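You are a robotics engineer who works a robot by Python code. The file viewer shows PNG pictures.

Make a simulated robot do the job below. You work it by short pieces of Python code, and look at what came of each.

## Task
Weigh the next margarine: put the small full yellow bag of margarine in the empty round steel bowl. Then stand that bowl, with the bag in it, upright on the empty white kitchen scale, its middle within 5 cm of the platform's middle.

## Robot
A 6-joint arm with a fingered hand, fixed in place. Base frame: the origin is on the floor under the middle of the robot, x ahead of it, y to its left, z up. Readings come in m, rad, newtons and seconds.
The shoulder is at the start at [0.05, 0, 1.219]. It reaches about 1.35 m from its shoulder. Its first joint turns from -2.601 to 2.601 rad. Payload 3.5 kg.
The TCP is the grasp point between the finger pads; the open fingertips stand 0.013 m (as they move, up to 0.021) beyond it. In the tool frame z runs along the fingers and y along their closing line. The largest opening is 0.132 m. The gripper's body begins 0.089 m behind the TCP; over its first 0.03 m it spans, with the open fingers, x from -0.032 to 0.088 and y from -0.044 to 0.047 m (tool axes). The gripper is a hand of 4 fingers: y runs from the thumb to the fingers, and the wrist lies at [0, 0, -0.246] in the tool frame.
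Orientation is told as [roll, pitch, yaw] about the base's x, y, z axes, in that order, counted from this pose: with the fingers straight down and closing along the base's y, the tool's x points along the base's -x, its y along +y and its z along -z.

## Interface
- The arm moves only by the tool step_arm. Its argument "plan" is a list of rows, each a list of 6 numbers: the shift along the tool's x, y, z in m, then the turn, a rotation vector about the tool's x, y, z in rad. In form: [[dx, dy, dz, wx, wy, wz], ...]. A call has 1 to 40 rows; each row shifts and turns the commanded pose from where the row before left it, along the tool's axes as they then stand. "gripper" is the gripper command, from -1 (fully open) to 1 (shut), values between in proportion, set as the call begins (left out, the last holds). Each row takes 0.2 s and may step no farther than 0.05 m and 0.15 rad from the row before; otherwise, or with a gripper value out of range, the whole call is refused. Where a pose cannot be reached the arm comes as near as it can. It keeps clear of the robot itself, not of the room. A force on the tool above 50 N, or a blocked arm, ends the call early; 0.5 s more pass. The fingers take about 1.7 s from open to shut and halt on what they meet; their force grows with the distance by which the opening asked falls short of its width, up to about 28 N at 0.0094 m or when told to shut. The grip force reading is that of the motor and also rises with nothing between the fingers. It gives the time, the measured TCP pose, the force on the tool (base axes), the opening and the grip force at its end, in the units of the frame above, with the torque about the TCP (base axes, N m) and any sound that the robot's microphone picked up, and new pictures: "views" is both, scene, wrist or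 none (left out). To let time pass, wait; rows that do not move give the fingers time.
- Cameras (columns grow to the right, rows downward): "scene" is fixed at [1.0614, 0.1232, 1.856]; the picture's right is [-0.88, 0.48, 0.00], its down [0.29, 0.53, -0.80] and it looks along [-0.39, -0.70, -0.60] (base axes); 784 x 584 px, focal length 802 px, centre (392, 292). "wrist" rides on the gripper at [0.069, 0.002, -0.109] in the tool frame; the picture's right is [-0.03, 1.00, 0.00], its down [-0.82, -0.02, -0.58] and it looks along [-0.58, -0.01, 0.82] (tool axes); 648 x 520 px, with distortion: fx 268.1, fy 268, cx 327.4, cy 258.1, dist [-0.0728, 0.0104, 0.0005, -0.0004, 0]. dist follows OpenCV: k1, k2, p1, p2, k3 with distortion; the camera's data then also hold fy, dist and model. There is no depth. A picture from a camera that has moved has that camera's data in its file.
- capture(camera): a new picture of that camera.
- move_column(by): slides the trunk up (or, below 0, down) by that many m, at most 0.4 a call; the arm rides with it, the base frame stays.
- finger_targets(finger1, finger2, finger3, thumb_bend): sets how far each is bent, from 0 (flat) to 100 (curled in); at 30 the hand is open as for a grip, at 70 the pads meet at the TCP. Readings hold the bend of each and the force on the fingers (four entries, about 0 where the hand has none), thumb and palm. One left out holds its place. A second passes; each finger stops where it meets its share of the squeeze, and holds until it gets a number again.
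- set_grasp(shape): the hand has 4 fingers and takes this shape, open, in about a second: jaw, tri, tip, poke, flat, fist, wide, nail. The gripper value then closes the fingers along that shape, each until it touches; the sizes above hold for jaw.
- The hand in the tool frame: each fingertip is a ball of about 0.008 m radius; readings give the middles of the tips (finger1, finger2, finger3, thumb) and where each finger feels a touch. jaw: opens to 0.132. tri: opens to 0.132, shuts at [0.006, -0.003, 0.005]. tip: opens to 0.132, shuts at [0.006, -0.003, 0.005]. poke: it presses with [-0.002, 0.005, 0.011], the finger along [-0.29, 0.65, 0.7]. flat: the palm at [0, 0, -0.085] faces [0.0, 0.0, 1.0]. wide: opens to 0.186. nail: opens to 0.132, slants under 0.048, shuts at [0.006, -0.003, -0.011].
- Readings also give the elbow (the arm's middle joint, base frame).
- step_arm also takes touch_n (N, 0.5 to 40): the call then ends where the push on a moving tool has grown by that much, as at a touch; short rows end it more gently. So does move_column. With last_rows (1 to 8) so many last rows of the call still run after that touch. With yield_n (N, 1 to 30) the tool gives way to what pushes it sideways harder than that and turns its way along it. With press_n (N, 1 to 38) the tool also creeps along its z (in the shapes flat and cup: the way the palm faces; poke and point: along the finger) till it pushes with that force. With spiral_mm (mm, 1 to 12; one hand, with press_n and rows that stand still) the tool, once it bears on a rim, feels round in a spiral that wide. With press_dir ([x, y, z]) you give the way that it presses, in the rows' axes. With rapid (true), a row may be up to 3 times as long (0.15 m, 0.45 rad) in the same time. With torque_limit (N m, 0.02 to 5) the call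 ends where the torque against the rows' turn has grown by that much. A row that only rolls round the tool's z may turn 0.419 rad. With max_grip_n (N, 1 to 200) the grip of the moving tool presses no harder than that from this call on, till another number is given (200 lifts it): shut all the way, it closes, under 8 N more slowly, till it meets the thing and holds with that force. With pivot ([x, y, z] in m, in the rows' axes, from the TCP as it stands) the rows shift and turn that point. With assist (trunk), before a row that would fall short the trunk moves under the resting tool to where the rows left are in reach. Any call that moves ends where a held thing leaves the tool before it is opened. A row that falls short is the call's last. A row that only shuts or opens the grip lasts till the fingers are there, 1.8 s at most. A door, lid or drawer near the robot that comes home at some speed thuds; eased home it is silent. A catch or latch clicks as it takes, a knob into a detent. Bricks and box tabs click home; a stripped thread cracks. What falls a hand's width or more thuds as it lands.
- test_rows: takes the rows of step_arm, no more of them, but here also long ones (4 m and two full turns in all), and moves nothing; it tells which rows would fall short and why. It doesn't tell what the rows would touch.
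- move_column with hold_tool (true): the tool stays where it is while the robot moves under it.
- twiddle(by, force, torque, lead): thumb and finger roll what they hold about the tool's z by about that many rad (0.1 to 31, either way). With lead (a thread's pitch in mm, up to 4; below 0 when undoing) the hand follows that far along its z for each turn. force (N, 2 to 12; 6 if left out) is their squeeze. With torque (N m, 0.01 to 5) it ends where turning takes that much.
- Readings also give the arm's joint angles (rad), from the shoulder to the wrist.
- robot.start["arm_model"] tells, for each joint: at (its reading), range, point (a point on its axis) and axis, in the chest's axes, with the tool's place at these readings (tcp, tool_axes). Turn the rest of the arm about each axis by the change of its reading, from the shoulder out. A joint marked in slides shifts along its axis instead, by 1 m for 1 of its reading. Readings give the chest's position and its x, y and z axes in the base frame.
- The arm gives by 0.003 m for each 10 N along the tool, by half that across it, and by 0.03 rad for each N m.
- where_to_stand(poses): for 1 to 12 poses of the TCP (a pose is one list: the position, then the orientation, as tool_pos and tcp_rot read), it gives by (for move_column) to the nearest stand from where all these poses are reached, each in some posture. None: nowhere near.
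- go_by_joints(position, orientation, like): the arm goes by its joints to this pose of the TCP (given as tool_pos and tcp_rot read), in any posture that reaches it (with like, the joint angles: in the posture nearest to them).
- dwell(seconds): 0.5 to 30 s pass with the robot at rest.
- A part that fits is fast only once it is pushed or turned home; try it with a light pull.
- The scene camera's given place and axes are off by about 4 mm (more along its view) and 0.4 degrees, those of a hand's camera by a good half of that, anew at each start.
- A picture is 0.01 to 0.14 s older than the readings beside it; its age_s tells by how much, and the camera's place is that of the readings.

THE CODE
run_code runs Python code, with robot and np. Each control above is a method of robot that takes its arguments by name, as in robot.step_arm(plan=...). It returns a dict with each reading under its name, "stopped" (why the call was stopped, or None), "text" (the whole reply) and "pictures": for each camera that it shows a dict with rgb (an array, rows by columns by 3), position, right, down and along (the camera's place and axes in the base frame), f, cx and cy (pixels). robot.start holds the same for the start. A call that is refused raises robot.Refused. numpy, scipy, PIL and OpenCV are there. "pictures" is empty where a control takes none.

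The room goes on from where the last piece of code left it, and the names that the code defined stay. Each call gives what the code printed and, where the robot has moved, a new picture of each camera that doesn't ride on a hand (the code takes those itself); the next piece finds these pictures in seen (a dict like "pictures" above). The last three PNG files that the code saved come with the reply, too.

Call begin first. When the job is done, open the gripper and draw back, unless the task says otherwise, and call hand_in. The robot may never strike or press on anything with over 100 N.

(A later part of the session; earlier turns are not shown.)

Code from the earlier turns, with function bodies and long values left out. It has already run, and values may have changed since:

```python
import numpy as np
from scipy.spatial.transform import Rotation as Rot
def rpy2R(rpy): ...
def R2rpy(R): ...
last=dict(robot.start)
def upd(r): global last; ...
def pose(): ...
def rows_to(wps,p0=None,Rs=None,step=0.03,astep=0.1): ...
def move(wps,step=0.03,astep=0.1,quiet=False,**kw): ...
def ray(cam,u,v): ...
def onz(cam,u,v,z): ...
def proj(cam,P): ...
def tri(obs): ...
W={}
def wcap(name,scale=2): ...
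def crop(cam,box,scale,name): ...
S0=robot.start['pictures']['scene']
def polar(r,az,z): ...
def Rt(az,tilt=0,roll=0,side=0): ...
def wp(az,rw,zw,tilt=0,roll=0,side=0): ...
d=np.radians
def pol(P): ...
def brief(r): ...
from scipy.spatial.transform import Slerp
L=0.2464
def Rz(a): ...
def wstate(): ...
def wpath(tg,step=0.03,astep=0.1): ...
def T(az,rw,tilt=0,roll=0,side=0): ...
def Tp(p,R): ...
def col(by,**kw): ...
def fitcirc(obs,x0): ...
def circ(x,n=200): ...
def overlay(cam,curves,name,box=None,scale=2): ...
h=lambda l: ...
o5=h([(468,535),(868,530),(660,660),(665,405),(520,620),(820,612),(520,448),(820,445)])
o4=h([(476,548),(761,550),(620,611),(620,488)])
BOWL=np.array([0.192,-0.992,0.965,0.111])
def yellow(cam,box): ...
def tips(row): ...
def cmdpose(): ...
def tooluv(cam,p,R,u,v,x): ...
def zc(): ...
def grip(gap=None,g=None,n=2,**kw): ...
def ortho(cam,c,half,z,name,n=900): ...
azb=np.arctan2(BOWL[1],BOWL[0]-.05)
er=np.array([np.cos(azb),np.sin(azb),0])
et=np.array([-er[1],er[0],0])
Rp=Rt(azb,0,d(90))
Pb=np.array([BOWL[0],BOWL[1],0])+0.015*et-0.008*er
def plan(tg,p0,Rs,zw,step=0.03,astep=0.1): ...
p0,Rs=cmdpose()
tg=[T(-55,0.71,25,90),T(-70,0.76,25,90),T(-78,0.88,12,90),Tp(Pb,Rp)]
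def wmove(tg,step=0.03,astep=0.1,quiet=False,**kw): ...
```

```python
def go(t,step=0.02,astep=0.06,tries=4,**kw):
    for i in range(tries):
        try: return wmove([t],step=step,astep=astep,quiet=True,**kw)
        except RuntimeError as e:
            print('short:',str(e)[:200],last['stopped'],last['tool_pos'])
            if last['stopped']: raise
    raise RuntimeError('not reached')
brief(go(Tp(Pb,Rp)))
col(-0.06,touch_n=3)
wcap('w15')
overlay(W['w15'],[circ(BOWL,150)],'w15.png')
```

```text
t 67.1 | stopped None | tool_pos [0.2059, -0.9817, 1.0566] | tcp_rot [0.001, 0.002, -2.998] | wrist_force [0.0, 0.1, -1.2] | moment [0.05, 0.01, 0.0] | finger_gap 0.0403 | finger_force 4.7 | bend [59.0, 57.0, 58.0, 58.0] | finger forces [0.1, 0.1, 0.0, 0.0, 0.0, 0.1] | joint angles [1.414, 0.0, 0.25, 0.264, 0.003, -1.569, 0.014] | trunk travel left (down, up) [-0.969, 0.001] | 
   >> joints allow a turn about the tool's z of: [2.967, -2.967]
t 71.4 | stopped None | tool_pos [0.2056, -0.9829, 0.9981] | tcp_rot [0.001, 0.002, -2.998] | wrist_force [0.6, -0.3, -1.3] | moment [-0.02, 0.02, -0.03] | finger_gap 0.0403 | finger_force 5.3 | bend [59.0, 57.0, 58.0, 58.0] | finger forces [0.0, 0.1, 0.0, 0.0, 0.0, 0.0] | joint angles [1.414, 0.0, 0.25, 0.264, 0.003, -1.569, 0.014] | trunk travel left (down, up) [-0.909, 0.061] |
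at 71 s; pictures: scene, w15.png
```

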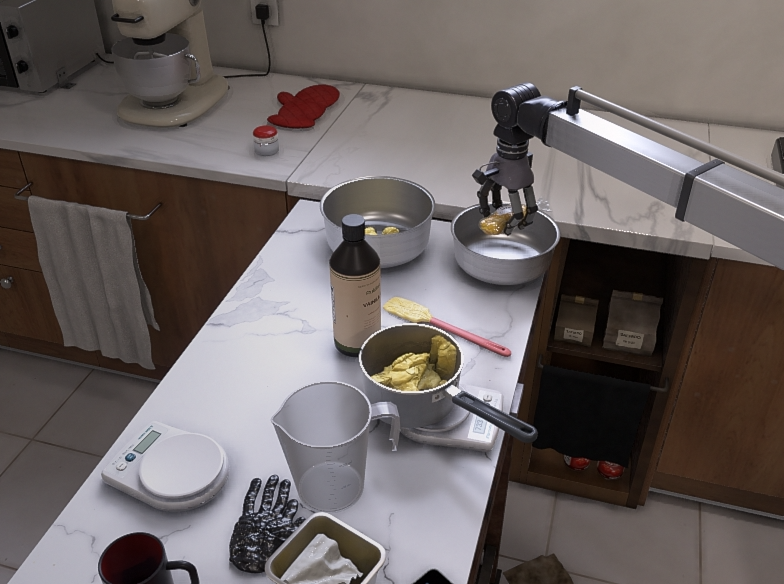

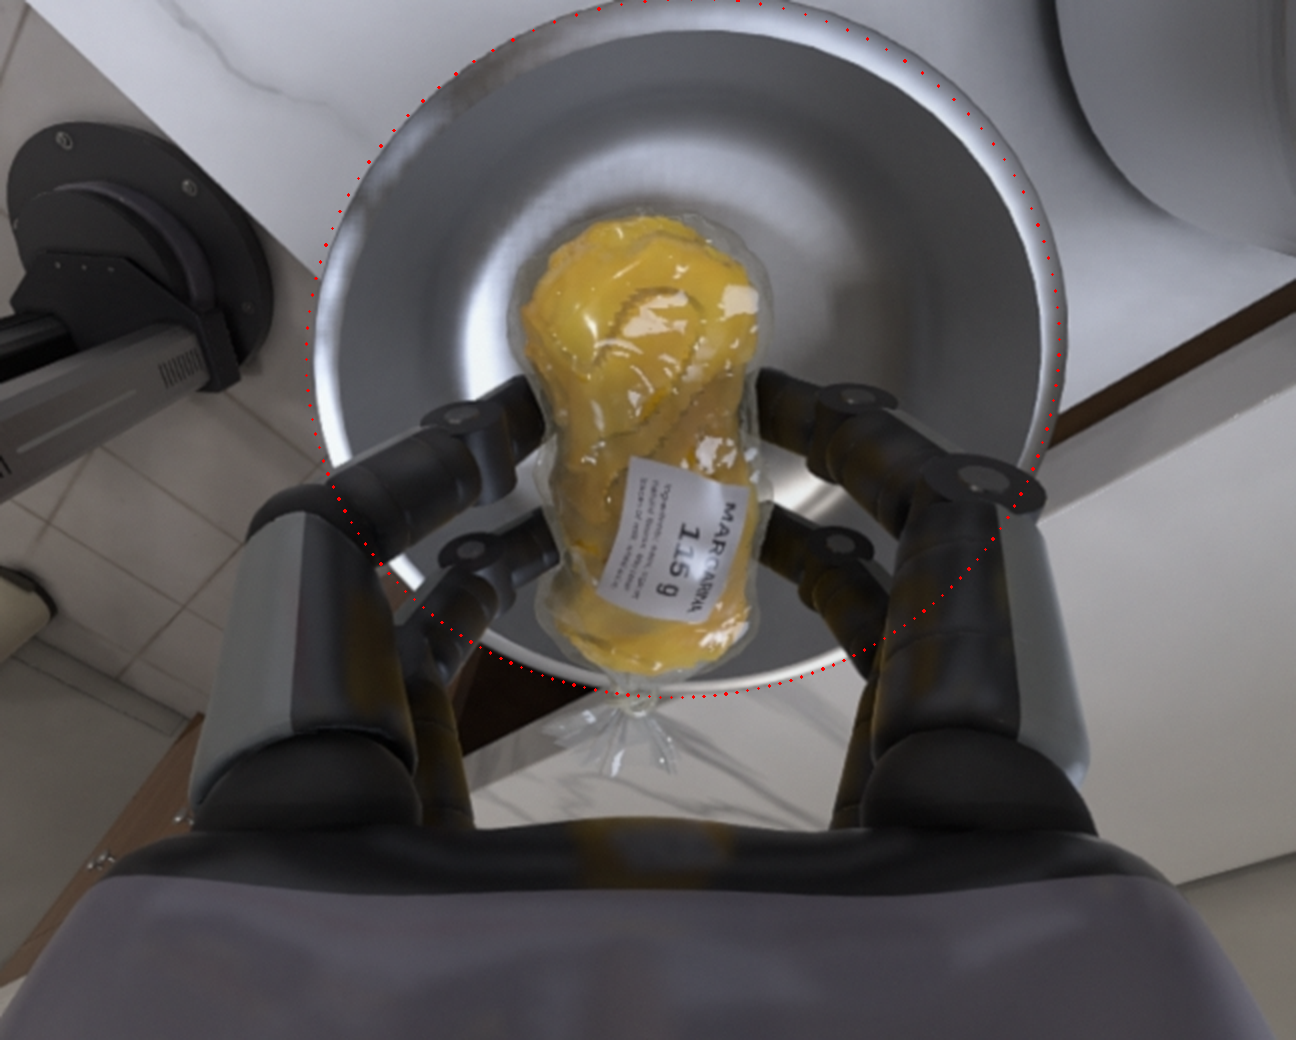

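```python
col(-0.07,touch_n=3)
wcap('w16')
if not last['stopped']:
    col(-0.034,touch_n=2)
r=upd(robot.dwell(seconds=0.6));brief(r)
wcap('w17')
```

```text
t 76.3 | stopped None | tool_pos [0.207, -0.9835, 0.9286] | tcp_rot [0.001, 0.002, -2.998] | wrist_force [-0.1, 0.8, -1.2] | moment [0.01, 0.02, 0.02] | finger_gap 0.0403 | finger_force 5.2 | bend [59.0, 57.0, 58.0, 58.0] | finger forces [0.1, 0.0, 0.0, 0.0, 0.0, 0.0] | joint angles [1.414, 0.0, 0.25, 0.264, 0.003, -1.569, 0.014] | trunk travel left (down, up) [-0.839, 0.131] | 
t 78.8 | stopped the force on the tool changed by as much as was asked; the commanded pose is now the measured one | tool_pos [0.2051, -0.9827, 0.9003] | tcp_rot [0.001, 0.002, -2.998] | wrist_force [0.0, -0.5, -0.9] | moment [-0.02, 0.0, 0.02] | finger_gap 0.0401 | finger_force 4.6 | bend [59.0, 57.0, 58.0, 58.0] | finger forces [0.0, 0.0, 0.0, 0.0, 0.1, 0.1] | joint angles [1.414, 0.0, 0.251, 0.264, 0.003, -1.569, 0.014] | trunk travel left (down, up) [-0.811, 0.159] | 
   >> stopped: the force on the tool changed by as much as was asked; the commanded pose is now the measured one
t 79.4 | stopped None | tool_pos [0.2051, -0.9829, 0.9002] | tcp_rot [0.001, 0.002, -2.998] | wrist_force [0.1, 0.3, -1.3] | moment [0.02, 0.03, 0.03] | finger_gap 0.0401 | finger_force 5.2 | bend [59.0, 57.0, 58.0, 58.0] | finger forces [0.1, 0.0, 0.0, 0.0, 0.1, 0.1] | joint angles [1.414, 0.0, 0.251, 0.264, 0.003, -1.569, 0.014] | trunk travel left (down, up) [-0.811, 0.159] | 
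   >> mean force: [-0.02, -0.27, -1.31]
at 79 s; pictures: scene, w16.png, w17.png
```

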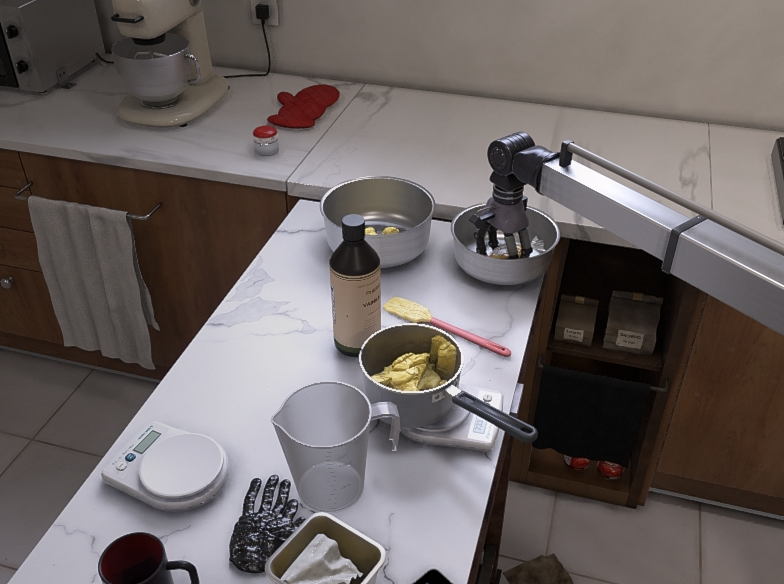

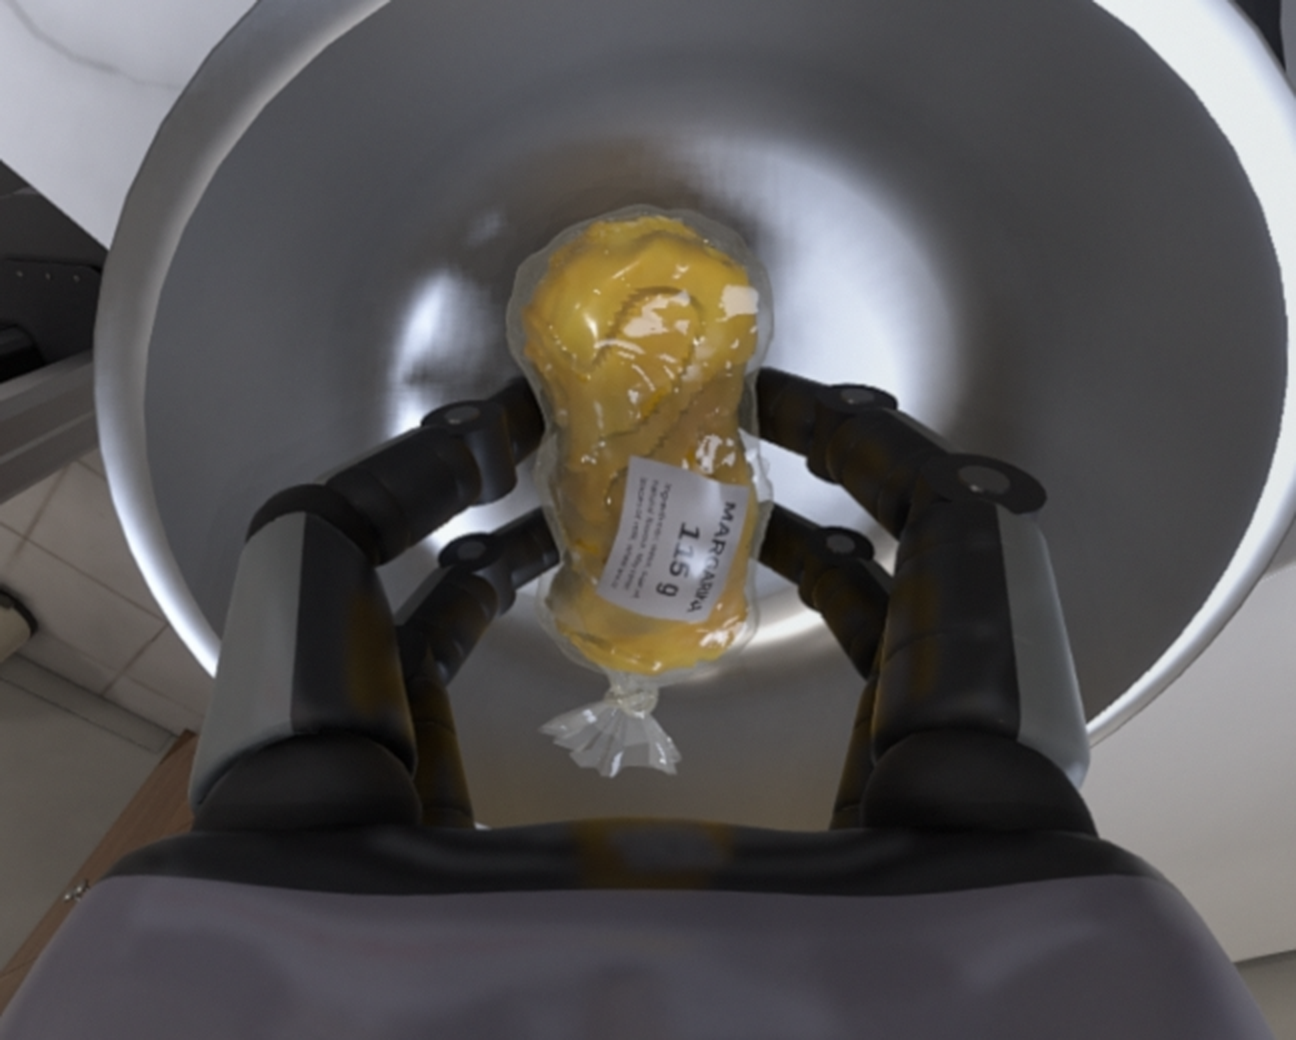

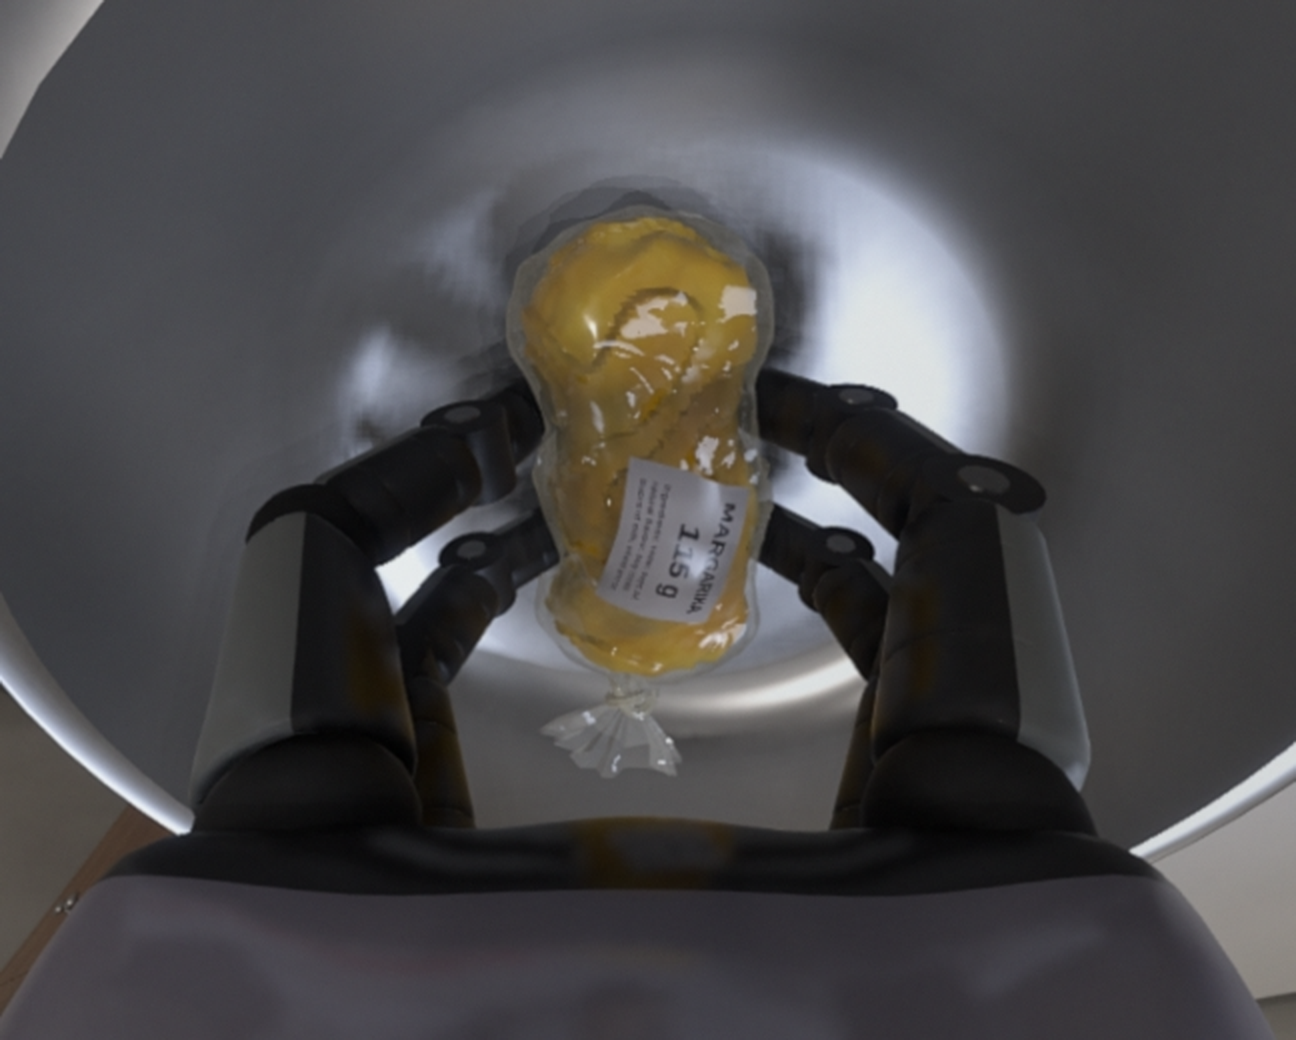

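```python
col(-0.001)
r=grip(0.078,n=3)
wcap('w18')
col(0.03,touch_n=3)
col(0.129)
wcap('w19')
```

```text
t 79.9 | stopped None | tool_pos [0.2064, -0.9832, 0.8993] | tcp_rot [0.001, 0.002, -2.998] | wrist_force [0.7, -0.6, 1.8] | moment [0.0, 0.0, 0.0] | finger_gap 0.0401 | finger_force 4.9 | bend [59.0, 57.0, 58.0, 58.0] | finger forces [0.0, 0.0, 0.0, 0.1, 0.0, 0.0] | joint angles [1.414, 0.0, 0.251, 0.264, 0.003, -1.569, 0.014] | trunk travel left (down, up) [-0.81, 0.16] | 
t 81.7 | stopped None | tool_pos [0.2064, -0.9835, 0.8991] | tcp_rot [0.001, 0.002, -2.998] | wrist_force [0.1, -0.3, 0.8] | moment [0.0, -0.01, 0.0] | finger_gap 0.0771 | finger_force 0.1 | bend [47.0, 47.0, 47.0, 47.0] | finger forces [0.1, 0.0, 0.0, 0.0, 0.0, 0.1] | joint angles [1.414, 0.0, 0.251, 0.264, 0.003, -1.569, 0.014] | trunk travel left (down, up) [-0.81, 0.16] | 
   >> mean force: [0.11, -0.03, 0.28]
   >> joints allow a turn about the tool's z of: [2.967, -2.967]
t 84.1 | stopped None | tool_pos [0.2058, -0.9833, 0.9295] | tcp_rot [0.001, 0.002, -2.998] | wrist_force [-0.2, 0.0, 0.2] | moment [0.03, -0.02, 0.0] | finger_gap 0.0772 | finger_force 0.0 | bend [47.0, 47.0, 46.0, 47.0] | finger forces [0.0, 0.0, 0.1, 0.0, 0.0, 0.1] | joint angles [1.414, 0.0, 0.251, 0.264, 0.003, -1.569, 0.014] | trunk travel left (down, up) [-0.84, 0.13] | 
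t 86.1 | stopped None | tool_pos [0.2062, -0.9835, 1.0588] | tcp_rot [0.001, 0.002, -2.998] | wrist_force [0.0, 0.3, -0.6] | moment [0.0, -0.03, 0.01] | finger_gap 0.0772 | finger_force 0.0 | bend [47.0, 47.0, 46.0, 47.0] | finger forces [0.0, 0.0, 0.1, 0.0, 0.0, 0.0] | joint angles [1.414, 0.0, 0.251, 0.264, 0.003, -1.569, 0.014] | trunk travel left (down, up) [-0.969, 0.001] |
at 86 s; pictures: scene, w18.png, w19.png
```

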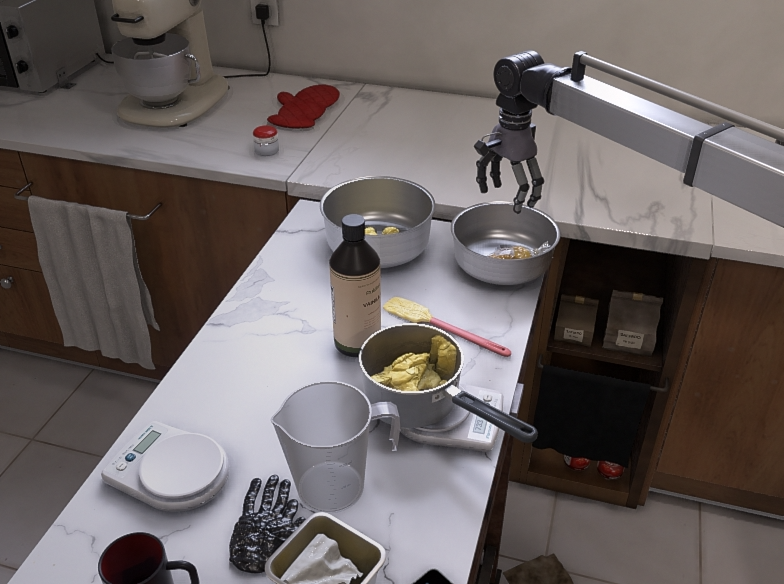

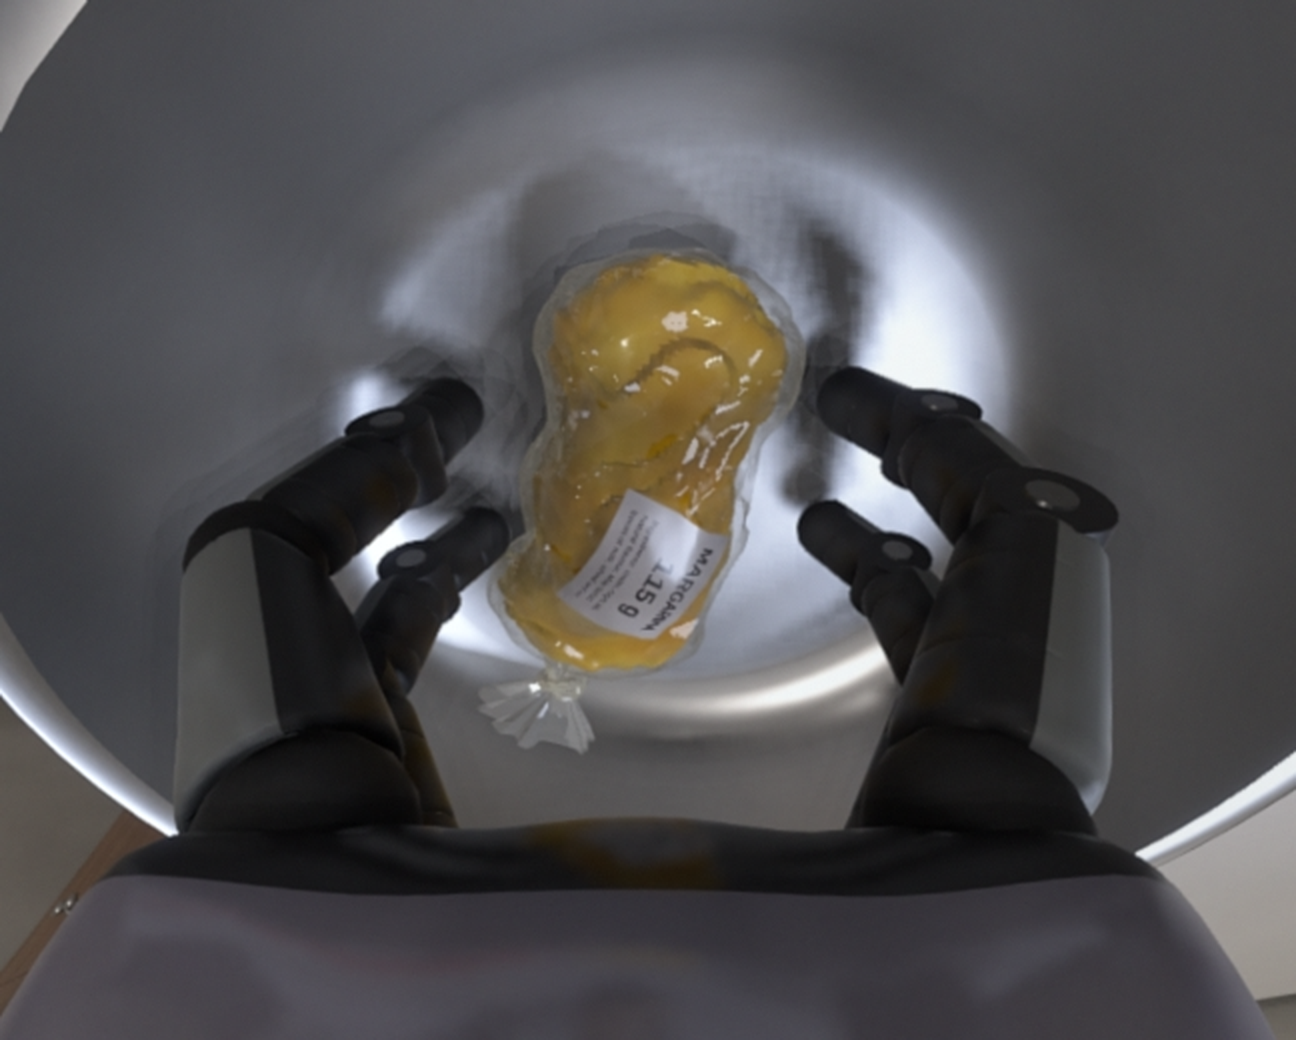

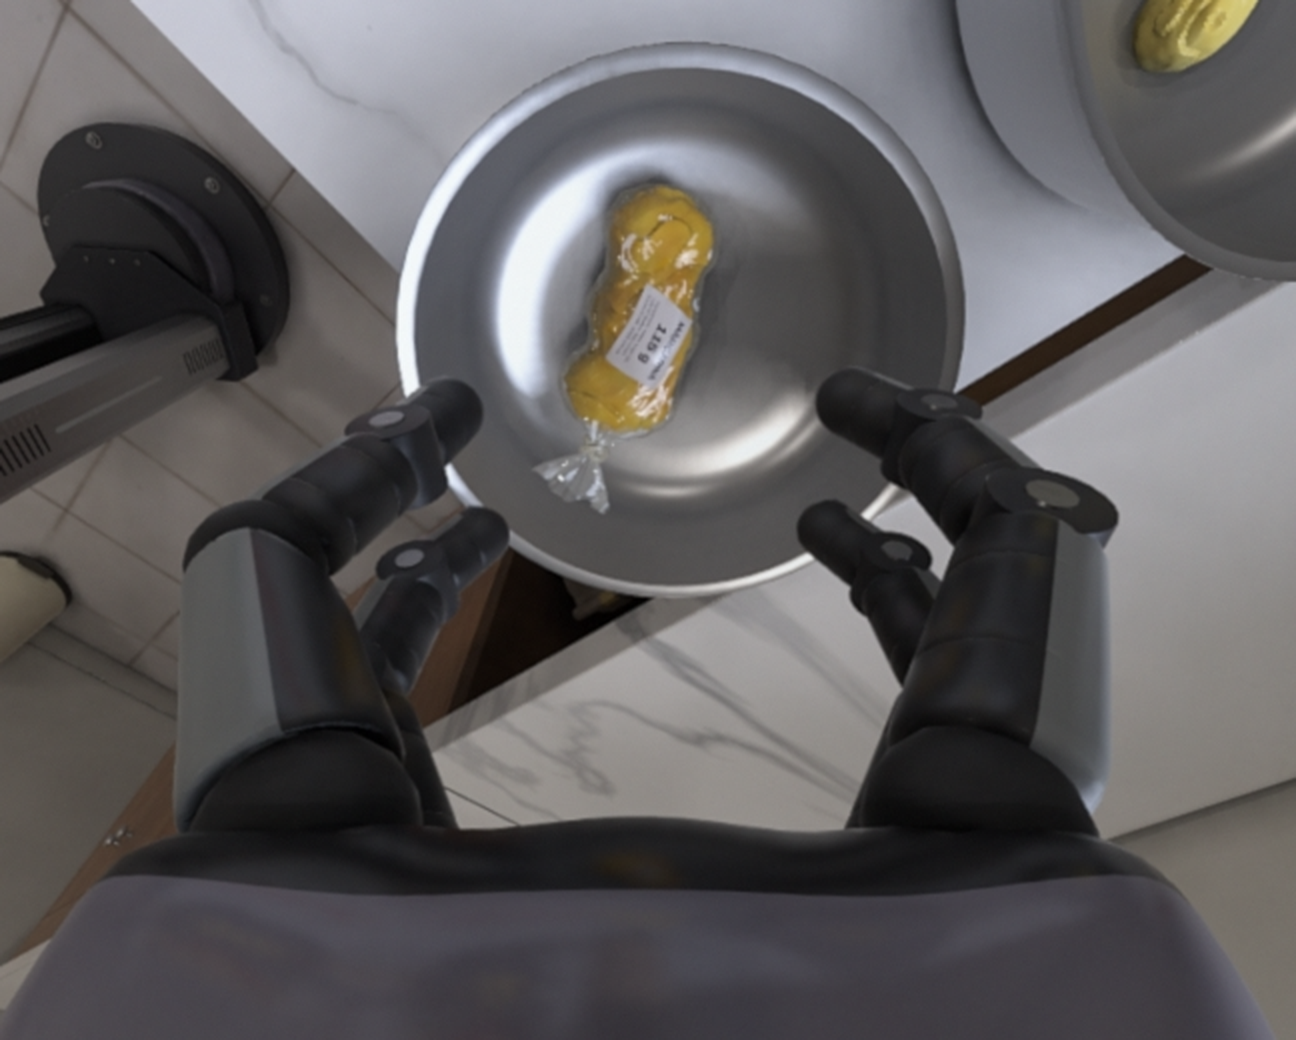

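```python
o19=h([(397,330),(965,315),(685,42),(680,597),(480,128),(880,120)])
o15=h([(314,350),(1068,330),(720,696)])
o16=h([(94,350),(160,122),(1100,742)])
bx,f=fitcirc([(W['w19'],o19),(W['w15'],o15),(W['w16'],o16),(W['w5'],o5),(W['w4'],o4)],BOWL);print('outer',bx,f)
i19=h([(415,325),(945,315),(685,68),(680,585)]);i15=h([(338,350),(1042,330),(700,30)]);i16=h([(145,390),(1288,340),(390,0)])
bi,f=fitcirc([(W['w19'],i19),(W['w15'],i15),(W['w16'],i16)],BOWL);print('inner',bi,f)
go(T(-78,0.70,40,90),step=0.03,astep=0.1)
go(T(-50,0.62,40,90),step=0.035)
brief(go(T(-32,0.70,40,90),step=0.03))
wcap('w20')
```

```text
outer [ 0.1921 -0.9948  0.9636  0.112 ] [-0.3 -0.1 -0.5 -0.  -0.4  0.6 -0.2  0.1 -1.   0.5  0.  -0.6  0.3 -0.
 -0.4  0.2  0.1 -0.  -0.2 -0.6  1.1  0.   1.3 -0.1]
inner [ 0.1919 -0.9949  0.9611  0.1064] [-0.2  1.   0.1  0.5 -1.1 -0.  -1.3  0.1 -0.4  0.9]
t 93.6 | stopped None | tool_pos [0.7781, -0.4551, 1.1158] | tcp_rot [0.696, 0.001, -2.131] | wrist_force [-1.0, -0.2, 0.3] | moment [-0.02, -0.03, -0.01] | finger_gap 0.0776 | finger_force 0.1 | bend [47.0, 46.0, 46.0, 47.0] | finger forces [0.0, 0.0, 0.1, 0.1, 0.0, 0.1] | joint angles [0.559, 0.0, 0.105, 0.115, 0.0, -0.873, 0.002] | trunk travel left (down, up) [-0.969, 0.001] | 
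   >> joints allow a turn about the tool's z of: [2.967, -2.967]
at 94 s; pictures: scene, w20.png
```

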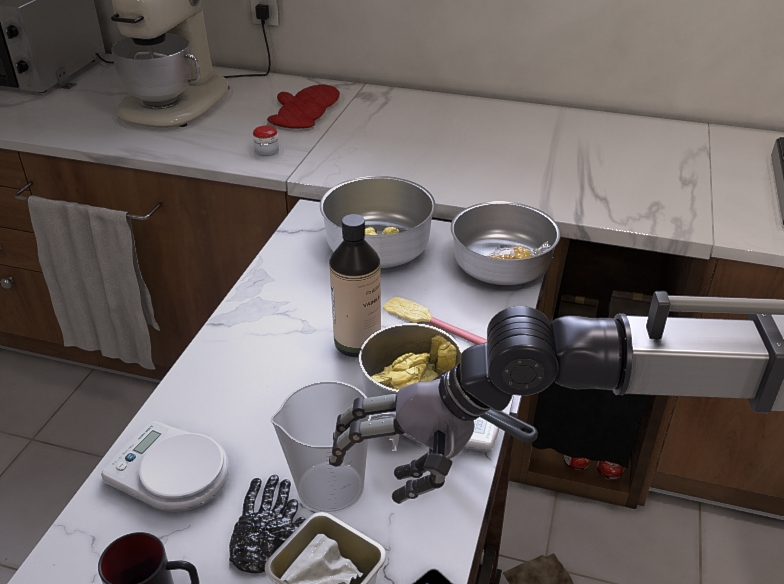

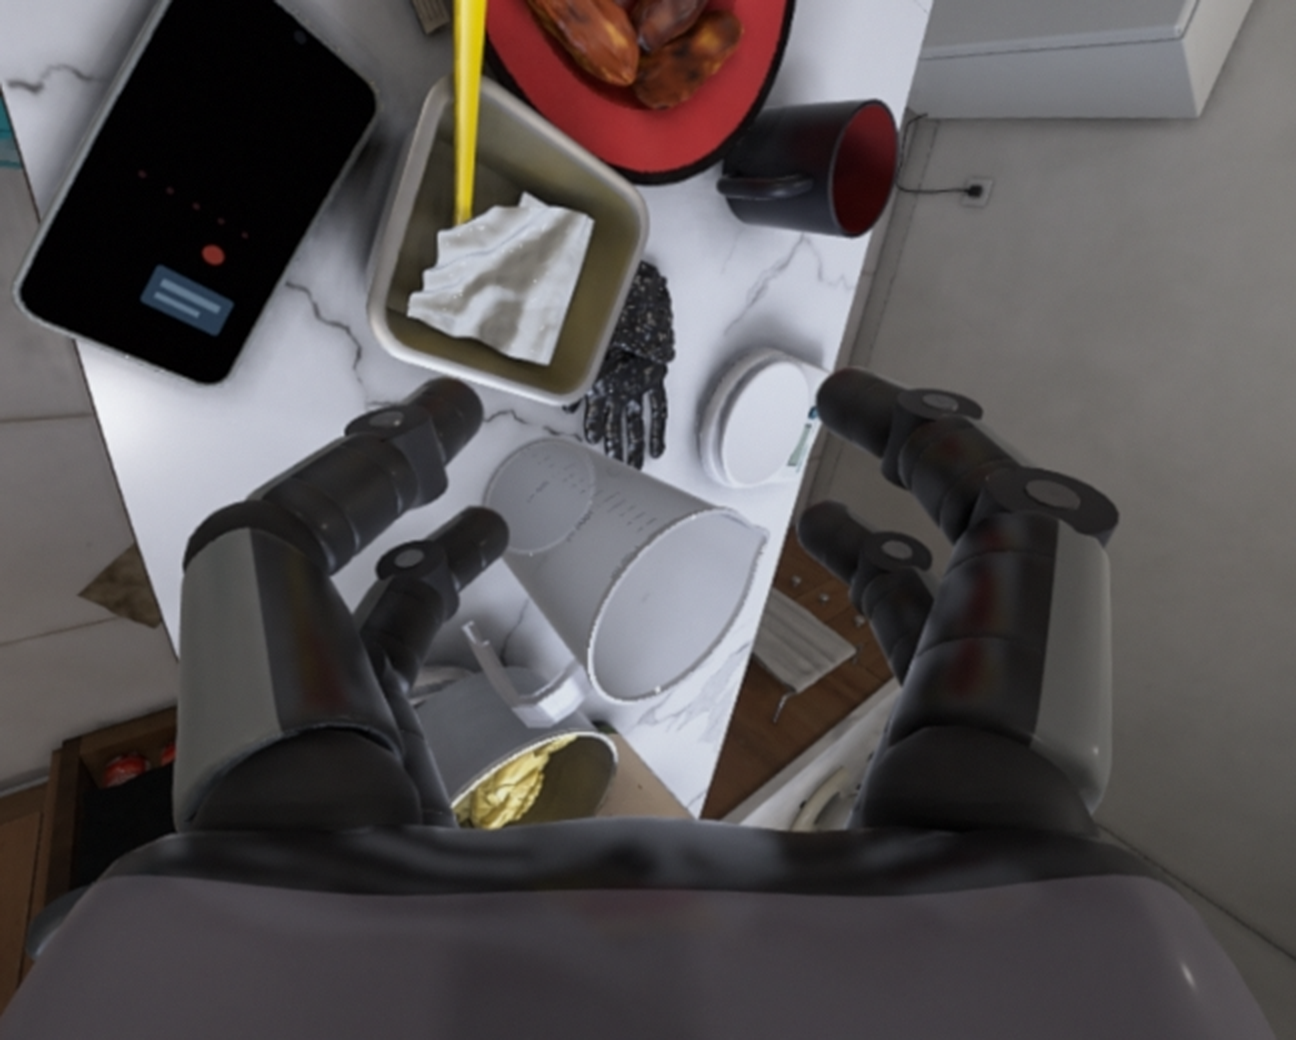

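```python
BOWL=np.array([0.192,-0.9948,0.9636,0.112])
SC=np.array([0.95,-0.75])
def hold_pose(c,head,tilt=40,rad=0.104):
    u=np.array([np.cos(d(head)),np.sin(d(head)),0]);R=Rt(d(head),d(tilt),d(90))
    return Tp(np.array([c[0],c[1],0])-rad*u,R)
t=hold_pose(SC,-78);print(np.degrees(t[0]),t[1])
brief(go(t,step=0.03,astep=0.08))
wcap('w21')
```

```text
-30.2651889914061 0.9788649412355585
t 96.3 | stopped None | tool_pos [0.9272, -0.6477, 1.116] | tcp_rot [0.696, 0.001, -2.93] | wrist_force [0.2, 0.5, 0.6] | moment [-0.01, 0.01, -0.02] | finger_gap 0.0776 | finger_force 0.0 | bend [47.0, 46.0, 46.0, 47.0] | finger forces [0.0, 0.0, 0.0, 0.0, 0.1, 0.0] | joint angles [0.529, 0.0, 0.244, 0.255, -0.553, -1.124, 0.96] | trunk travel left (down, up) [-0.969, 0.001] | 
   >> joints allow a turn about the tool's z of: [1.92, -3.84]
at 96 s; pictures: scene, w21.png
```

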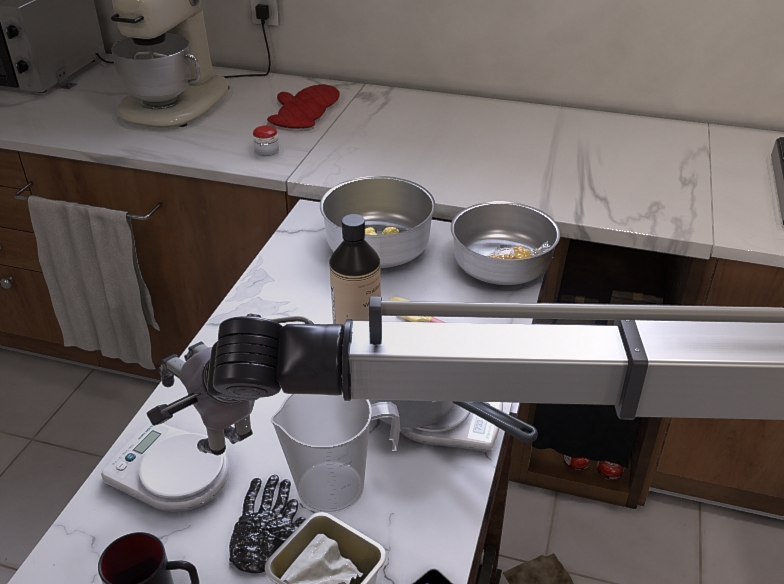

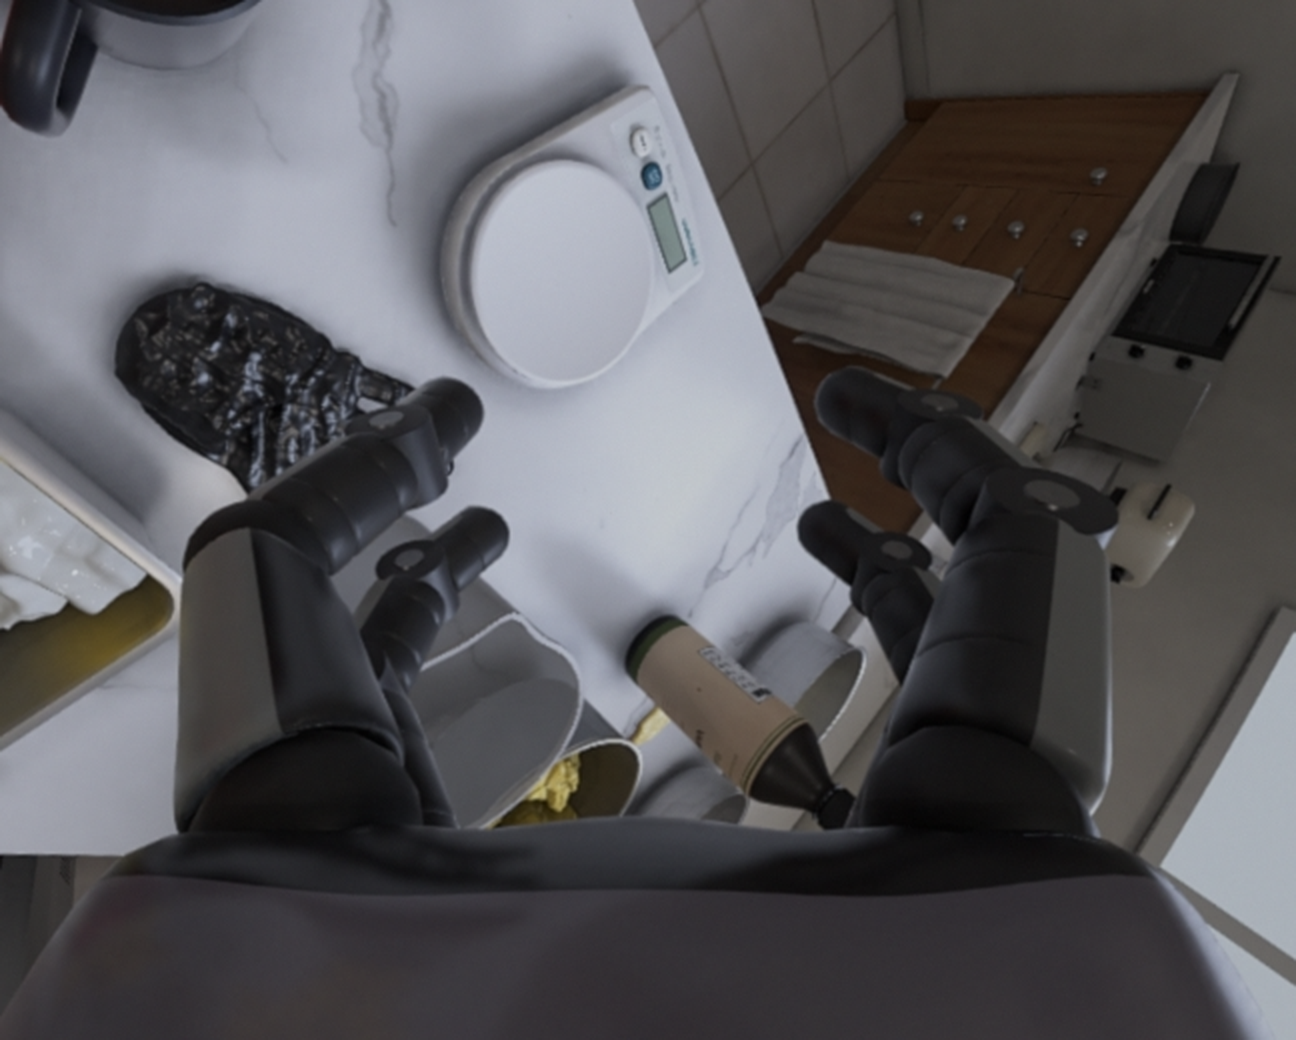

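```python
p21=h([(470,275),(655,265),(565,161),(555,380)]);p20=h([(720,445),(808,400),(783,360),(748,485)]);pS=h([(279,945),(447,915),(378,866),(350,992)])
sc,f=fitcirc([(W['w21'],p21),(W['w20'],p20)],[0.95,-0.75,0.915,0.06]);print(sc,f)
sc2,f=fitcirc([(S0,pS),(W['w21'],p21),(W['w20'],p20)],[0.95,-0.75,0.915,0.06]);print(sc2,f)
print('spout',tri([(W['w21'],514/2,614/2),(W['w20'],767/2,531/2),(W['w13'],1040/2,347/2)]))
print('btn',tri([(W['w21'],652/2,176/2),(W['w13'],1063/2,273/2)]))
mg,f=fitcirc([(W['w20'],h([(832,185),(898,150),(878,100),(850,237)])),(S0,h([(198,1135),(272,1065),(338,1110)]))],[1.05,-0.565,0.98,0.04]);print('mug',mg,f)
jg,f=fitcirc([(W['w20'],h([(588,660),(620,701),(700,510),(622,565)])),(W['w14'],h([(825,60),(945,274),(1055,200)])),(W['w7'],h([(1138,510),(1225,600)]))],[0.76,-0.625,1.036,0.06]);print('jug',jg,f)
print('utensil end',tri([(W['w3'],1216/2,381/2),(W['w2'],1158/2,485/2)]))
print('tub corner',tri([(W['w20'],570/2,403/2),(W['w13'],785/2,165/2)]))
overlay(W['w21'],[circ(sc,80),circ(jg,80),circ(mg,80),circ([sc[0],sc[1],sc[2]+0.085,0.112])],'c1.png')
overlay(S0,[circ(sc,80),circ(jg,80),circ(mg,80),circ([sc[0],sc[1],sc[2]+0.085,0.112])],'c2.png',(50,330,450,584),3)
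```

```text
[ 0.9559 -0.7539  0.9069  0.0626] [-0.8 -1.1  1.   1.  -0.5 -0.5 -0.2  0.2]
[ 0.9521 -0.7506  0.9124  0.0623] [ 4.7 -5.1 -2.8  2.7 -0.2 -1.2 -2.6  5.  -0.9  0.2 -1.2  1.7]
spout (array([ 0.837 , -0.65  ,  1.0379]), [0.0019978507305202725, 0.0009085836923907436, 0.0021671228919604604])
btn (array([ 1.0203, -0.8092,  0.9024]), [0.0004980918314685067, 0.0004980918314685691])
mug [ 1.0523 -0.5624  0.9842  0.0403] [ 1.3  1.3  1.   1.3 -1.6 -0.2 -2.1]
jug [ 0.7655 -0.6289  1.0371  0.0667] [ 0.5  0.8  1.7 -1.1 -1.   0.6 -1.7 -0.   0.4]
utensil end (array([ 0.8929, -0.3565,  0.9836]), [0.0017618843212945123, 0.0017618843212945177])
tub corner (array([ 0.8117, -0.5361,  0.9535]), [0.00082191484582739, 0.0008219148458275789])
at 96 s; pictures: c1.png, c2.png
```

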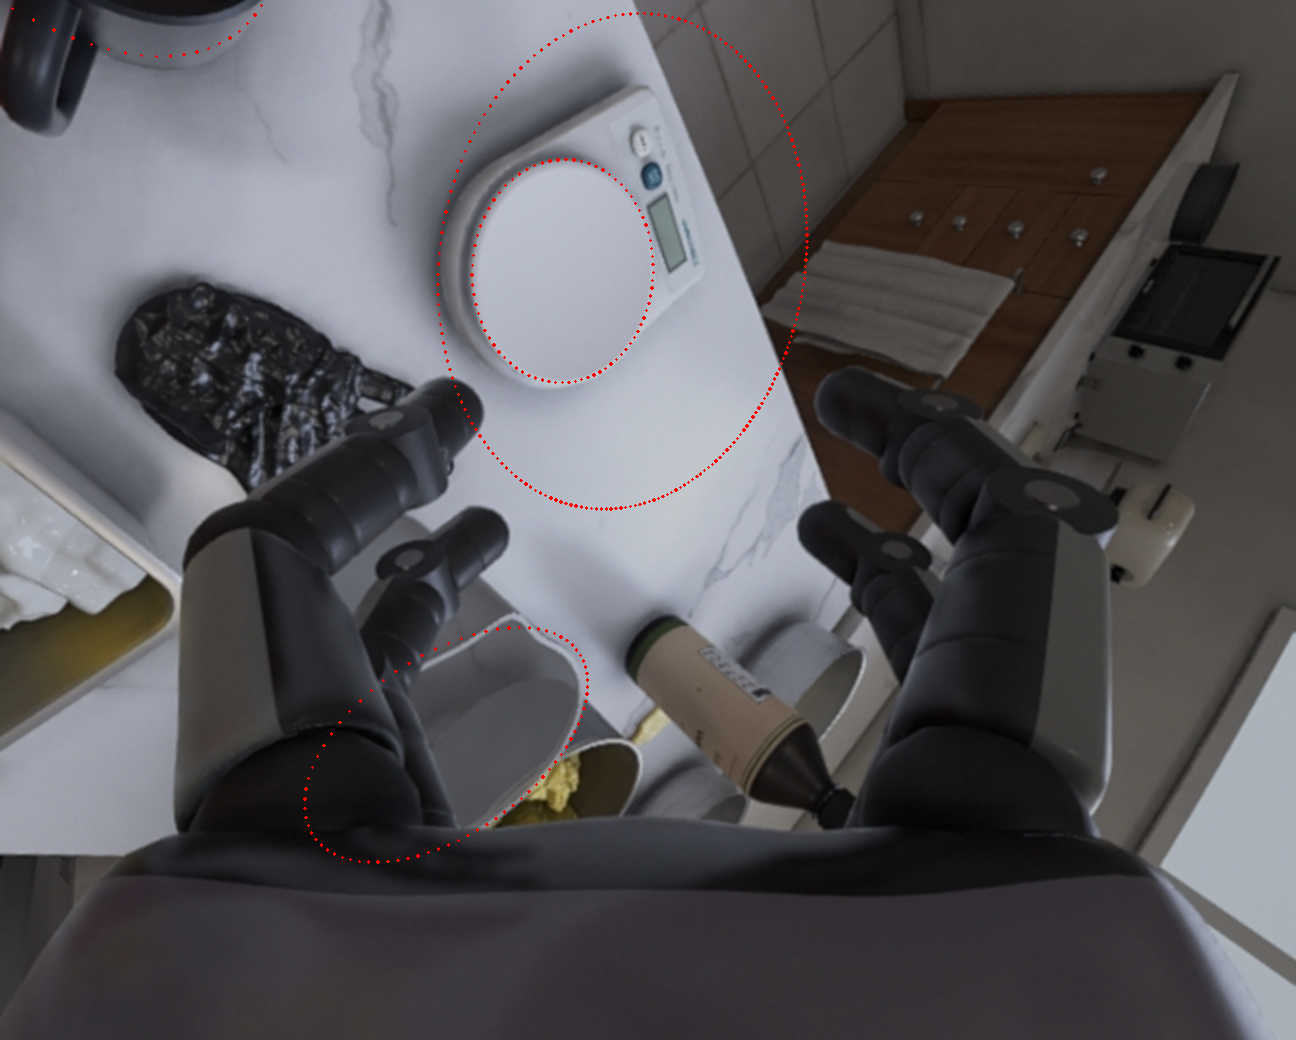

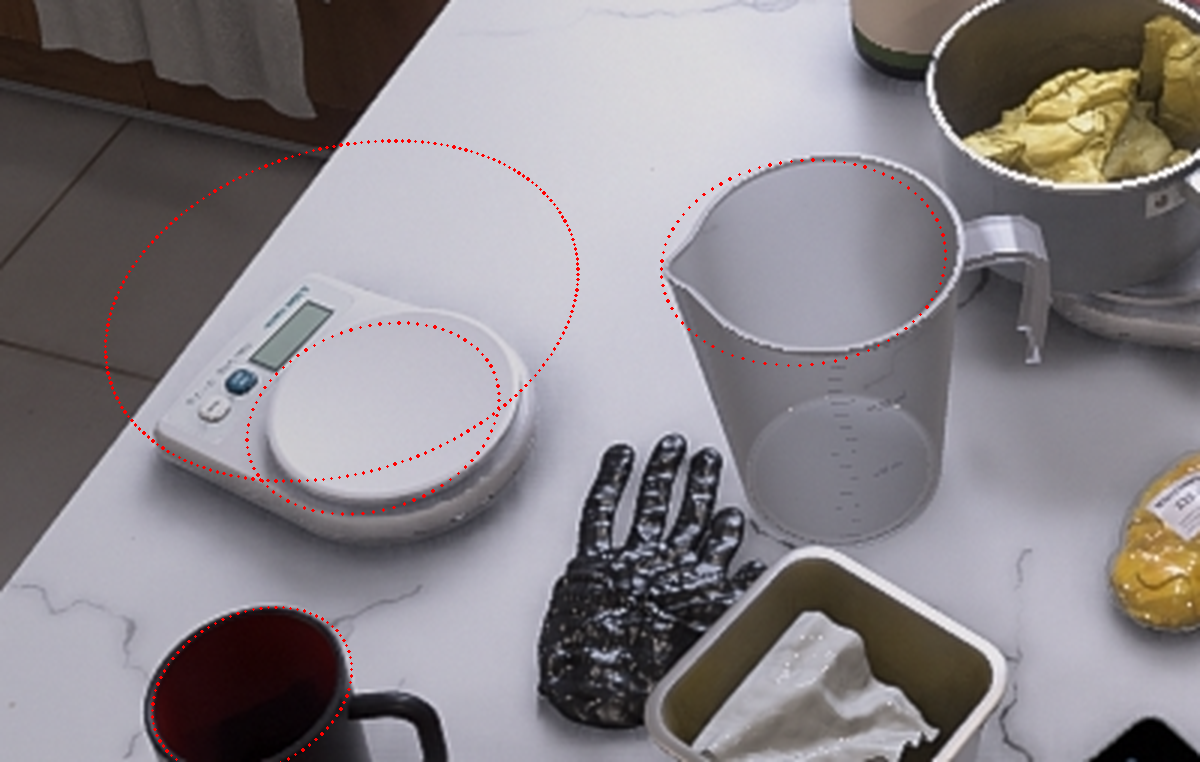

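```python
SC=np.array([0.955,-0.753])
go(T(-34,0.68,40,90),step=0.03,astep=0.1)
go(T(-72,0.64,40,90),step=0.035)
hb=np.degrees(np.arctan2(BOWL[1],BOWL[0]-.05));print(hb)
brief(go(hold_pose(BOWL,hb,40,0.102),step=0.03))
wcap('w22')
cs=[circ([BOWL[0],BOWL[1],z,r],90) for z,r in [(0.9636,0.112),(0.94,0.103),(0.915,0.100),(0.90,0.098)]]
overlay(W['w4'],cs,'c1.png',(220,190,400,320),6)
overlay(W['w5'],cs,'c2.png',(220,160,450,340),5)
```

```text
-81.87634842036226
t 104.6 | stopped None | tool_pos [0.1767, -0.8935, 1.1148] | tcp_rot [0.696, 0.005, -2.996] | wrist_force [-0.5, -0.4, 0.0] | moment [-0.04, -0.02, 0.0] | finger_gap 0.0776 | finger_force 0.1 | bend [47.0, 46.0, 46.0, 47.0] | finger forces [0.0, 0.1, 0.0, 0.0, 0.1, 0.0] | joint angles [1.433, 0.0, 0.129, 0.136, 0.012, -0.874, -0.01] | trunk travel left (down, up) [-0.969, 0.001] | 
   >> joints allow a turn about the tool's z of: [2.967, -2.967]
at 105 s; pictures: scene, w22.png, c1.png, c2.png
```

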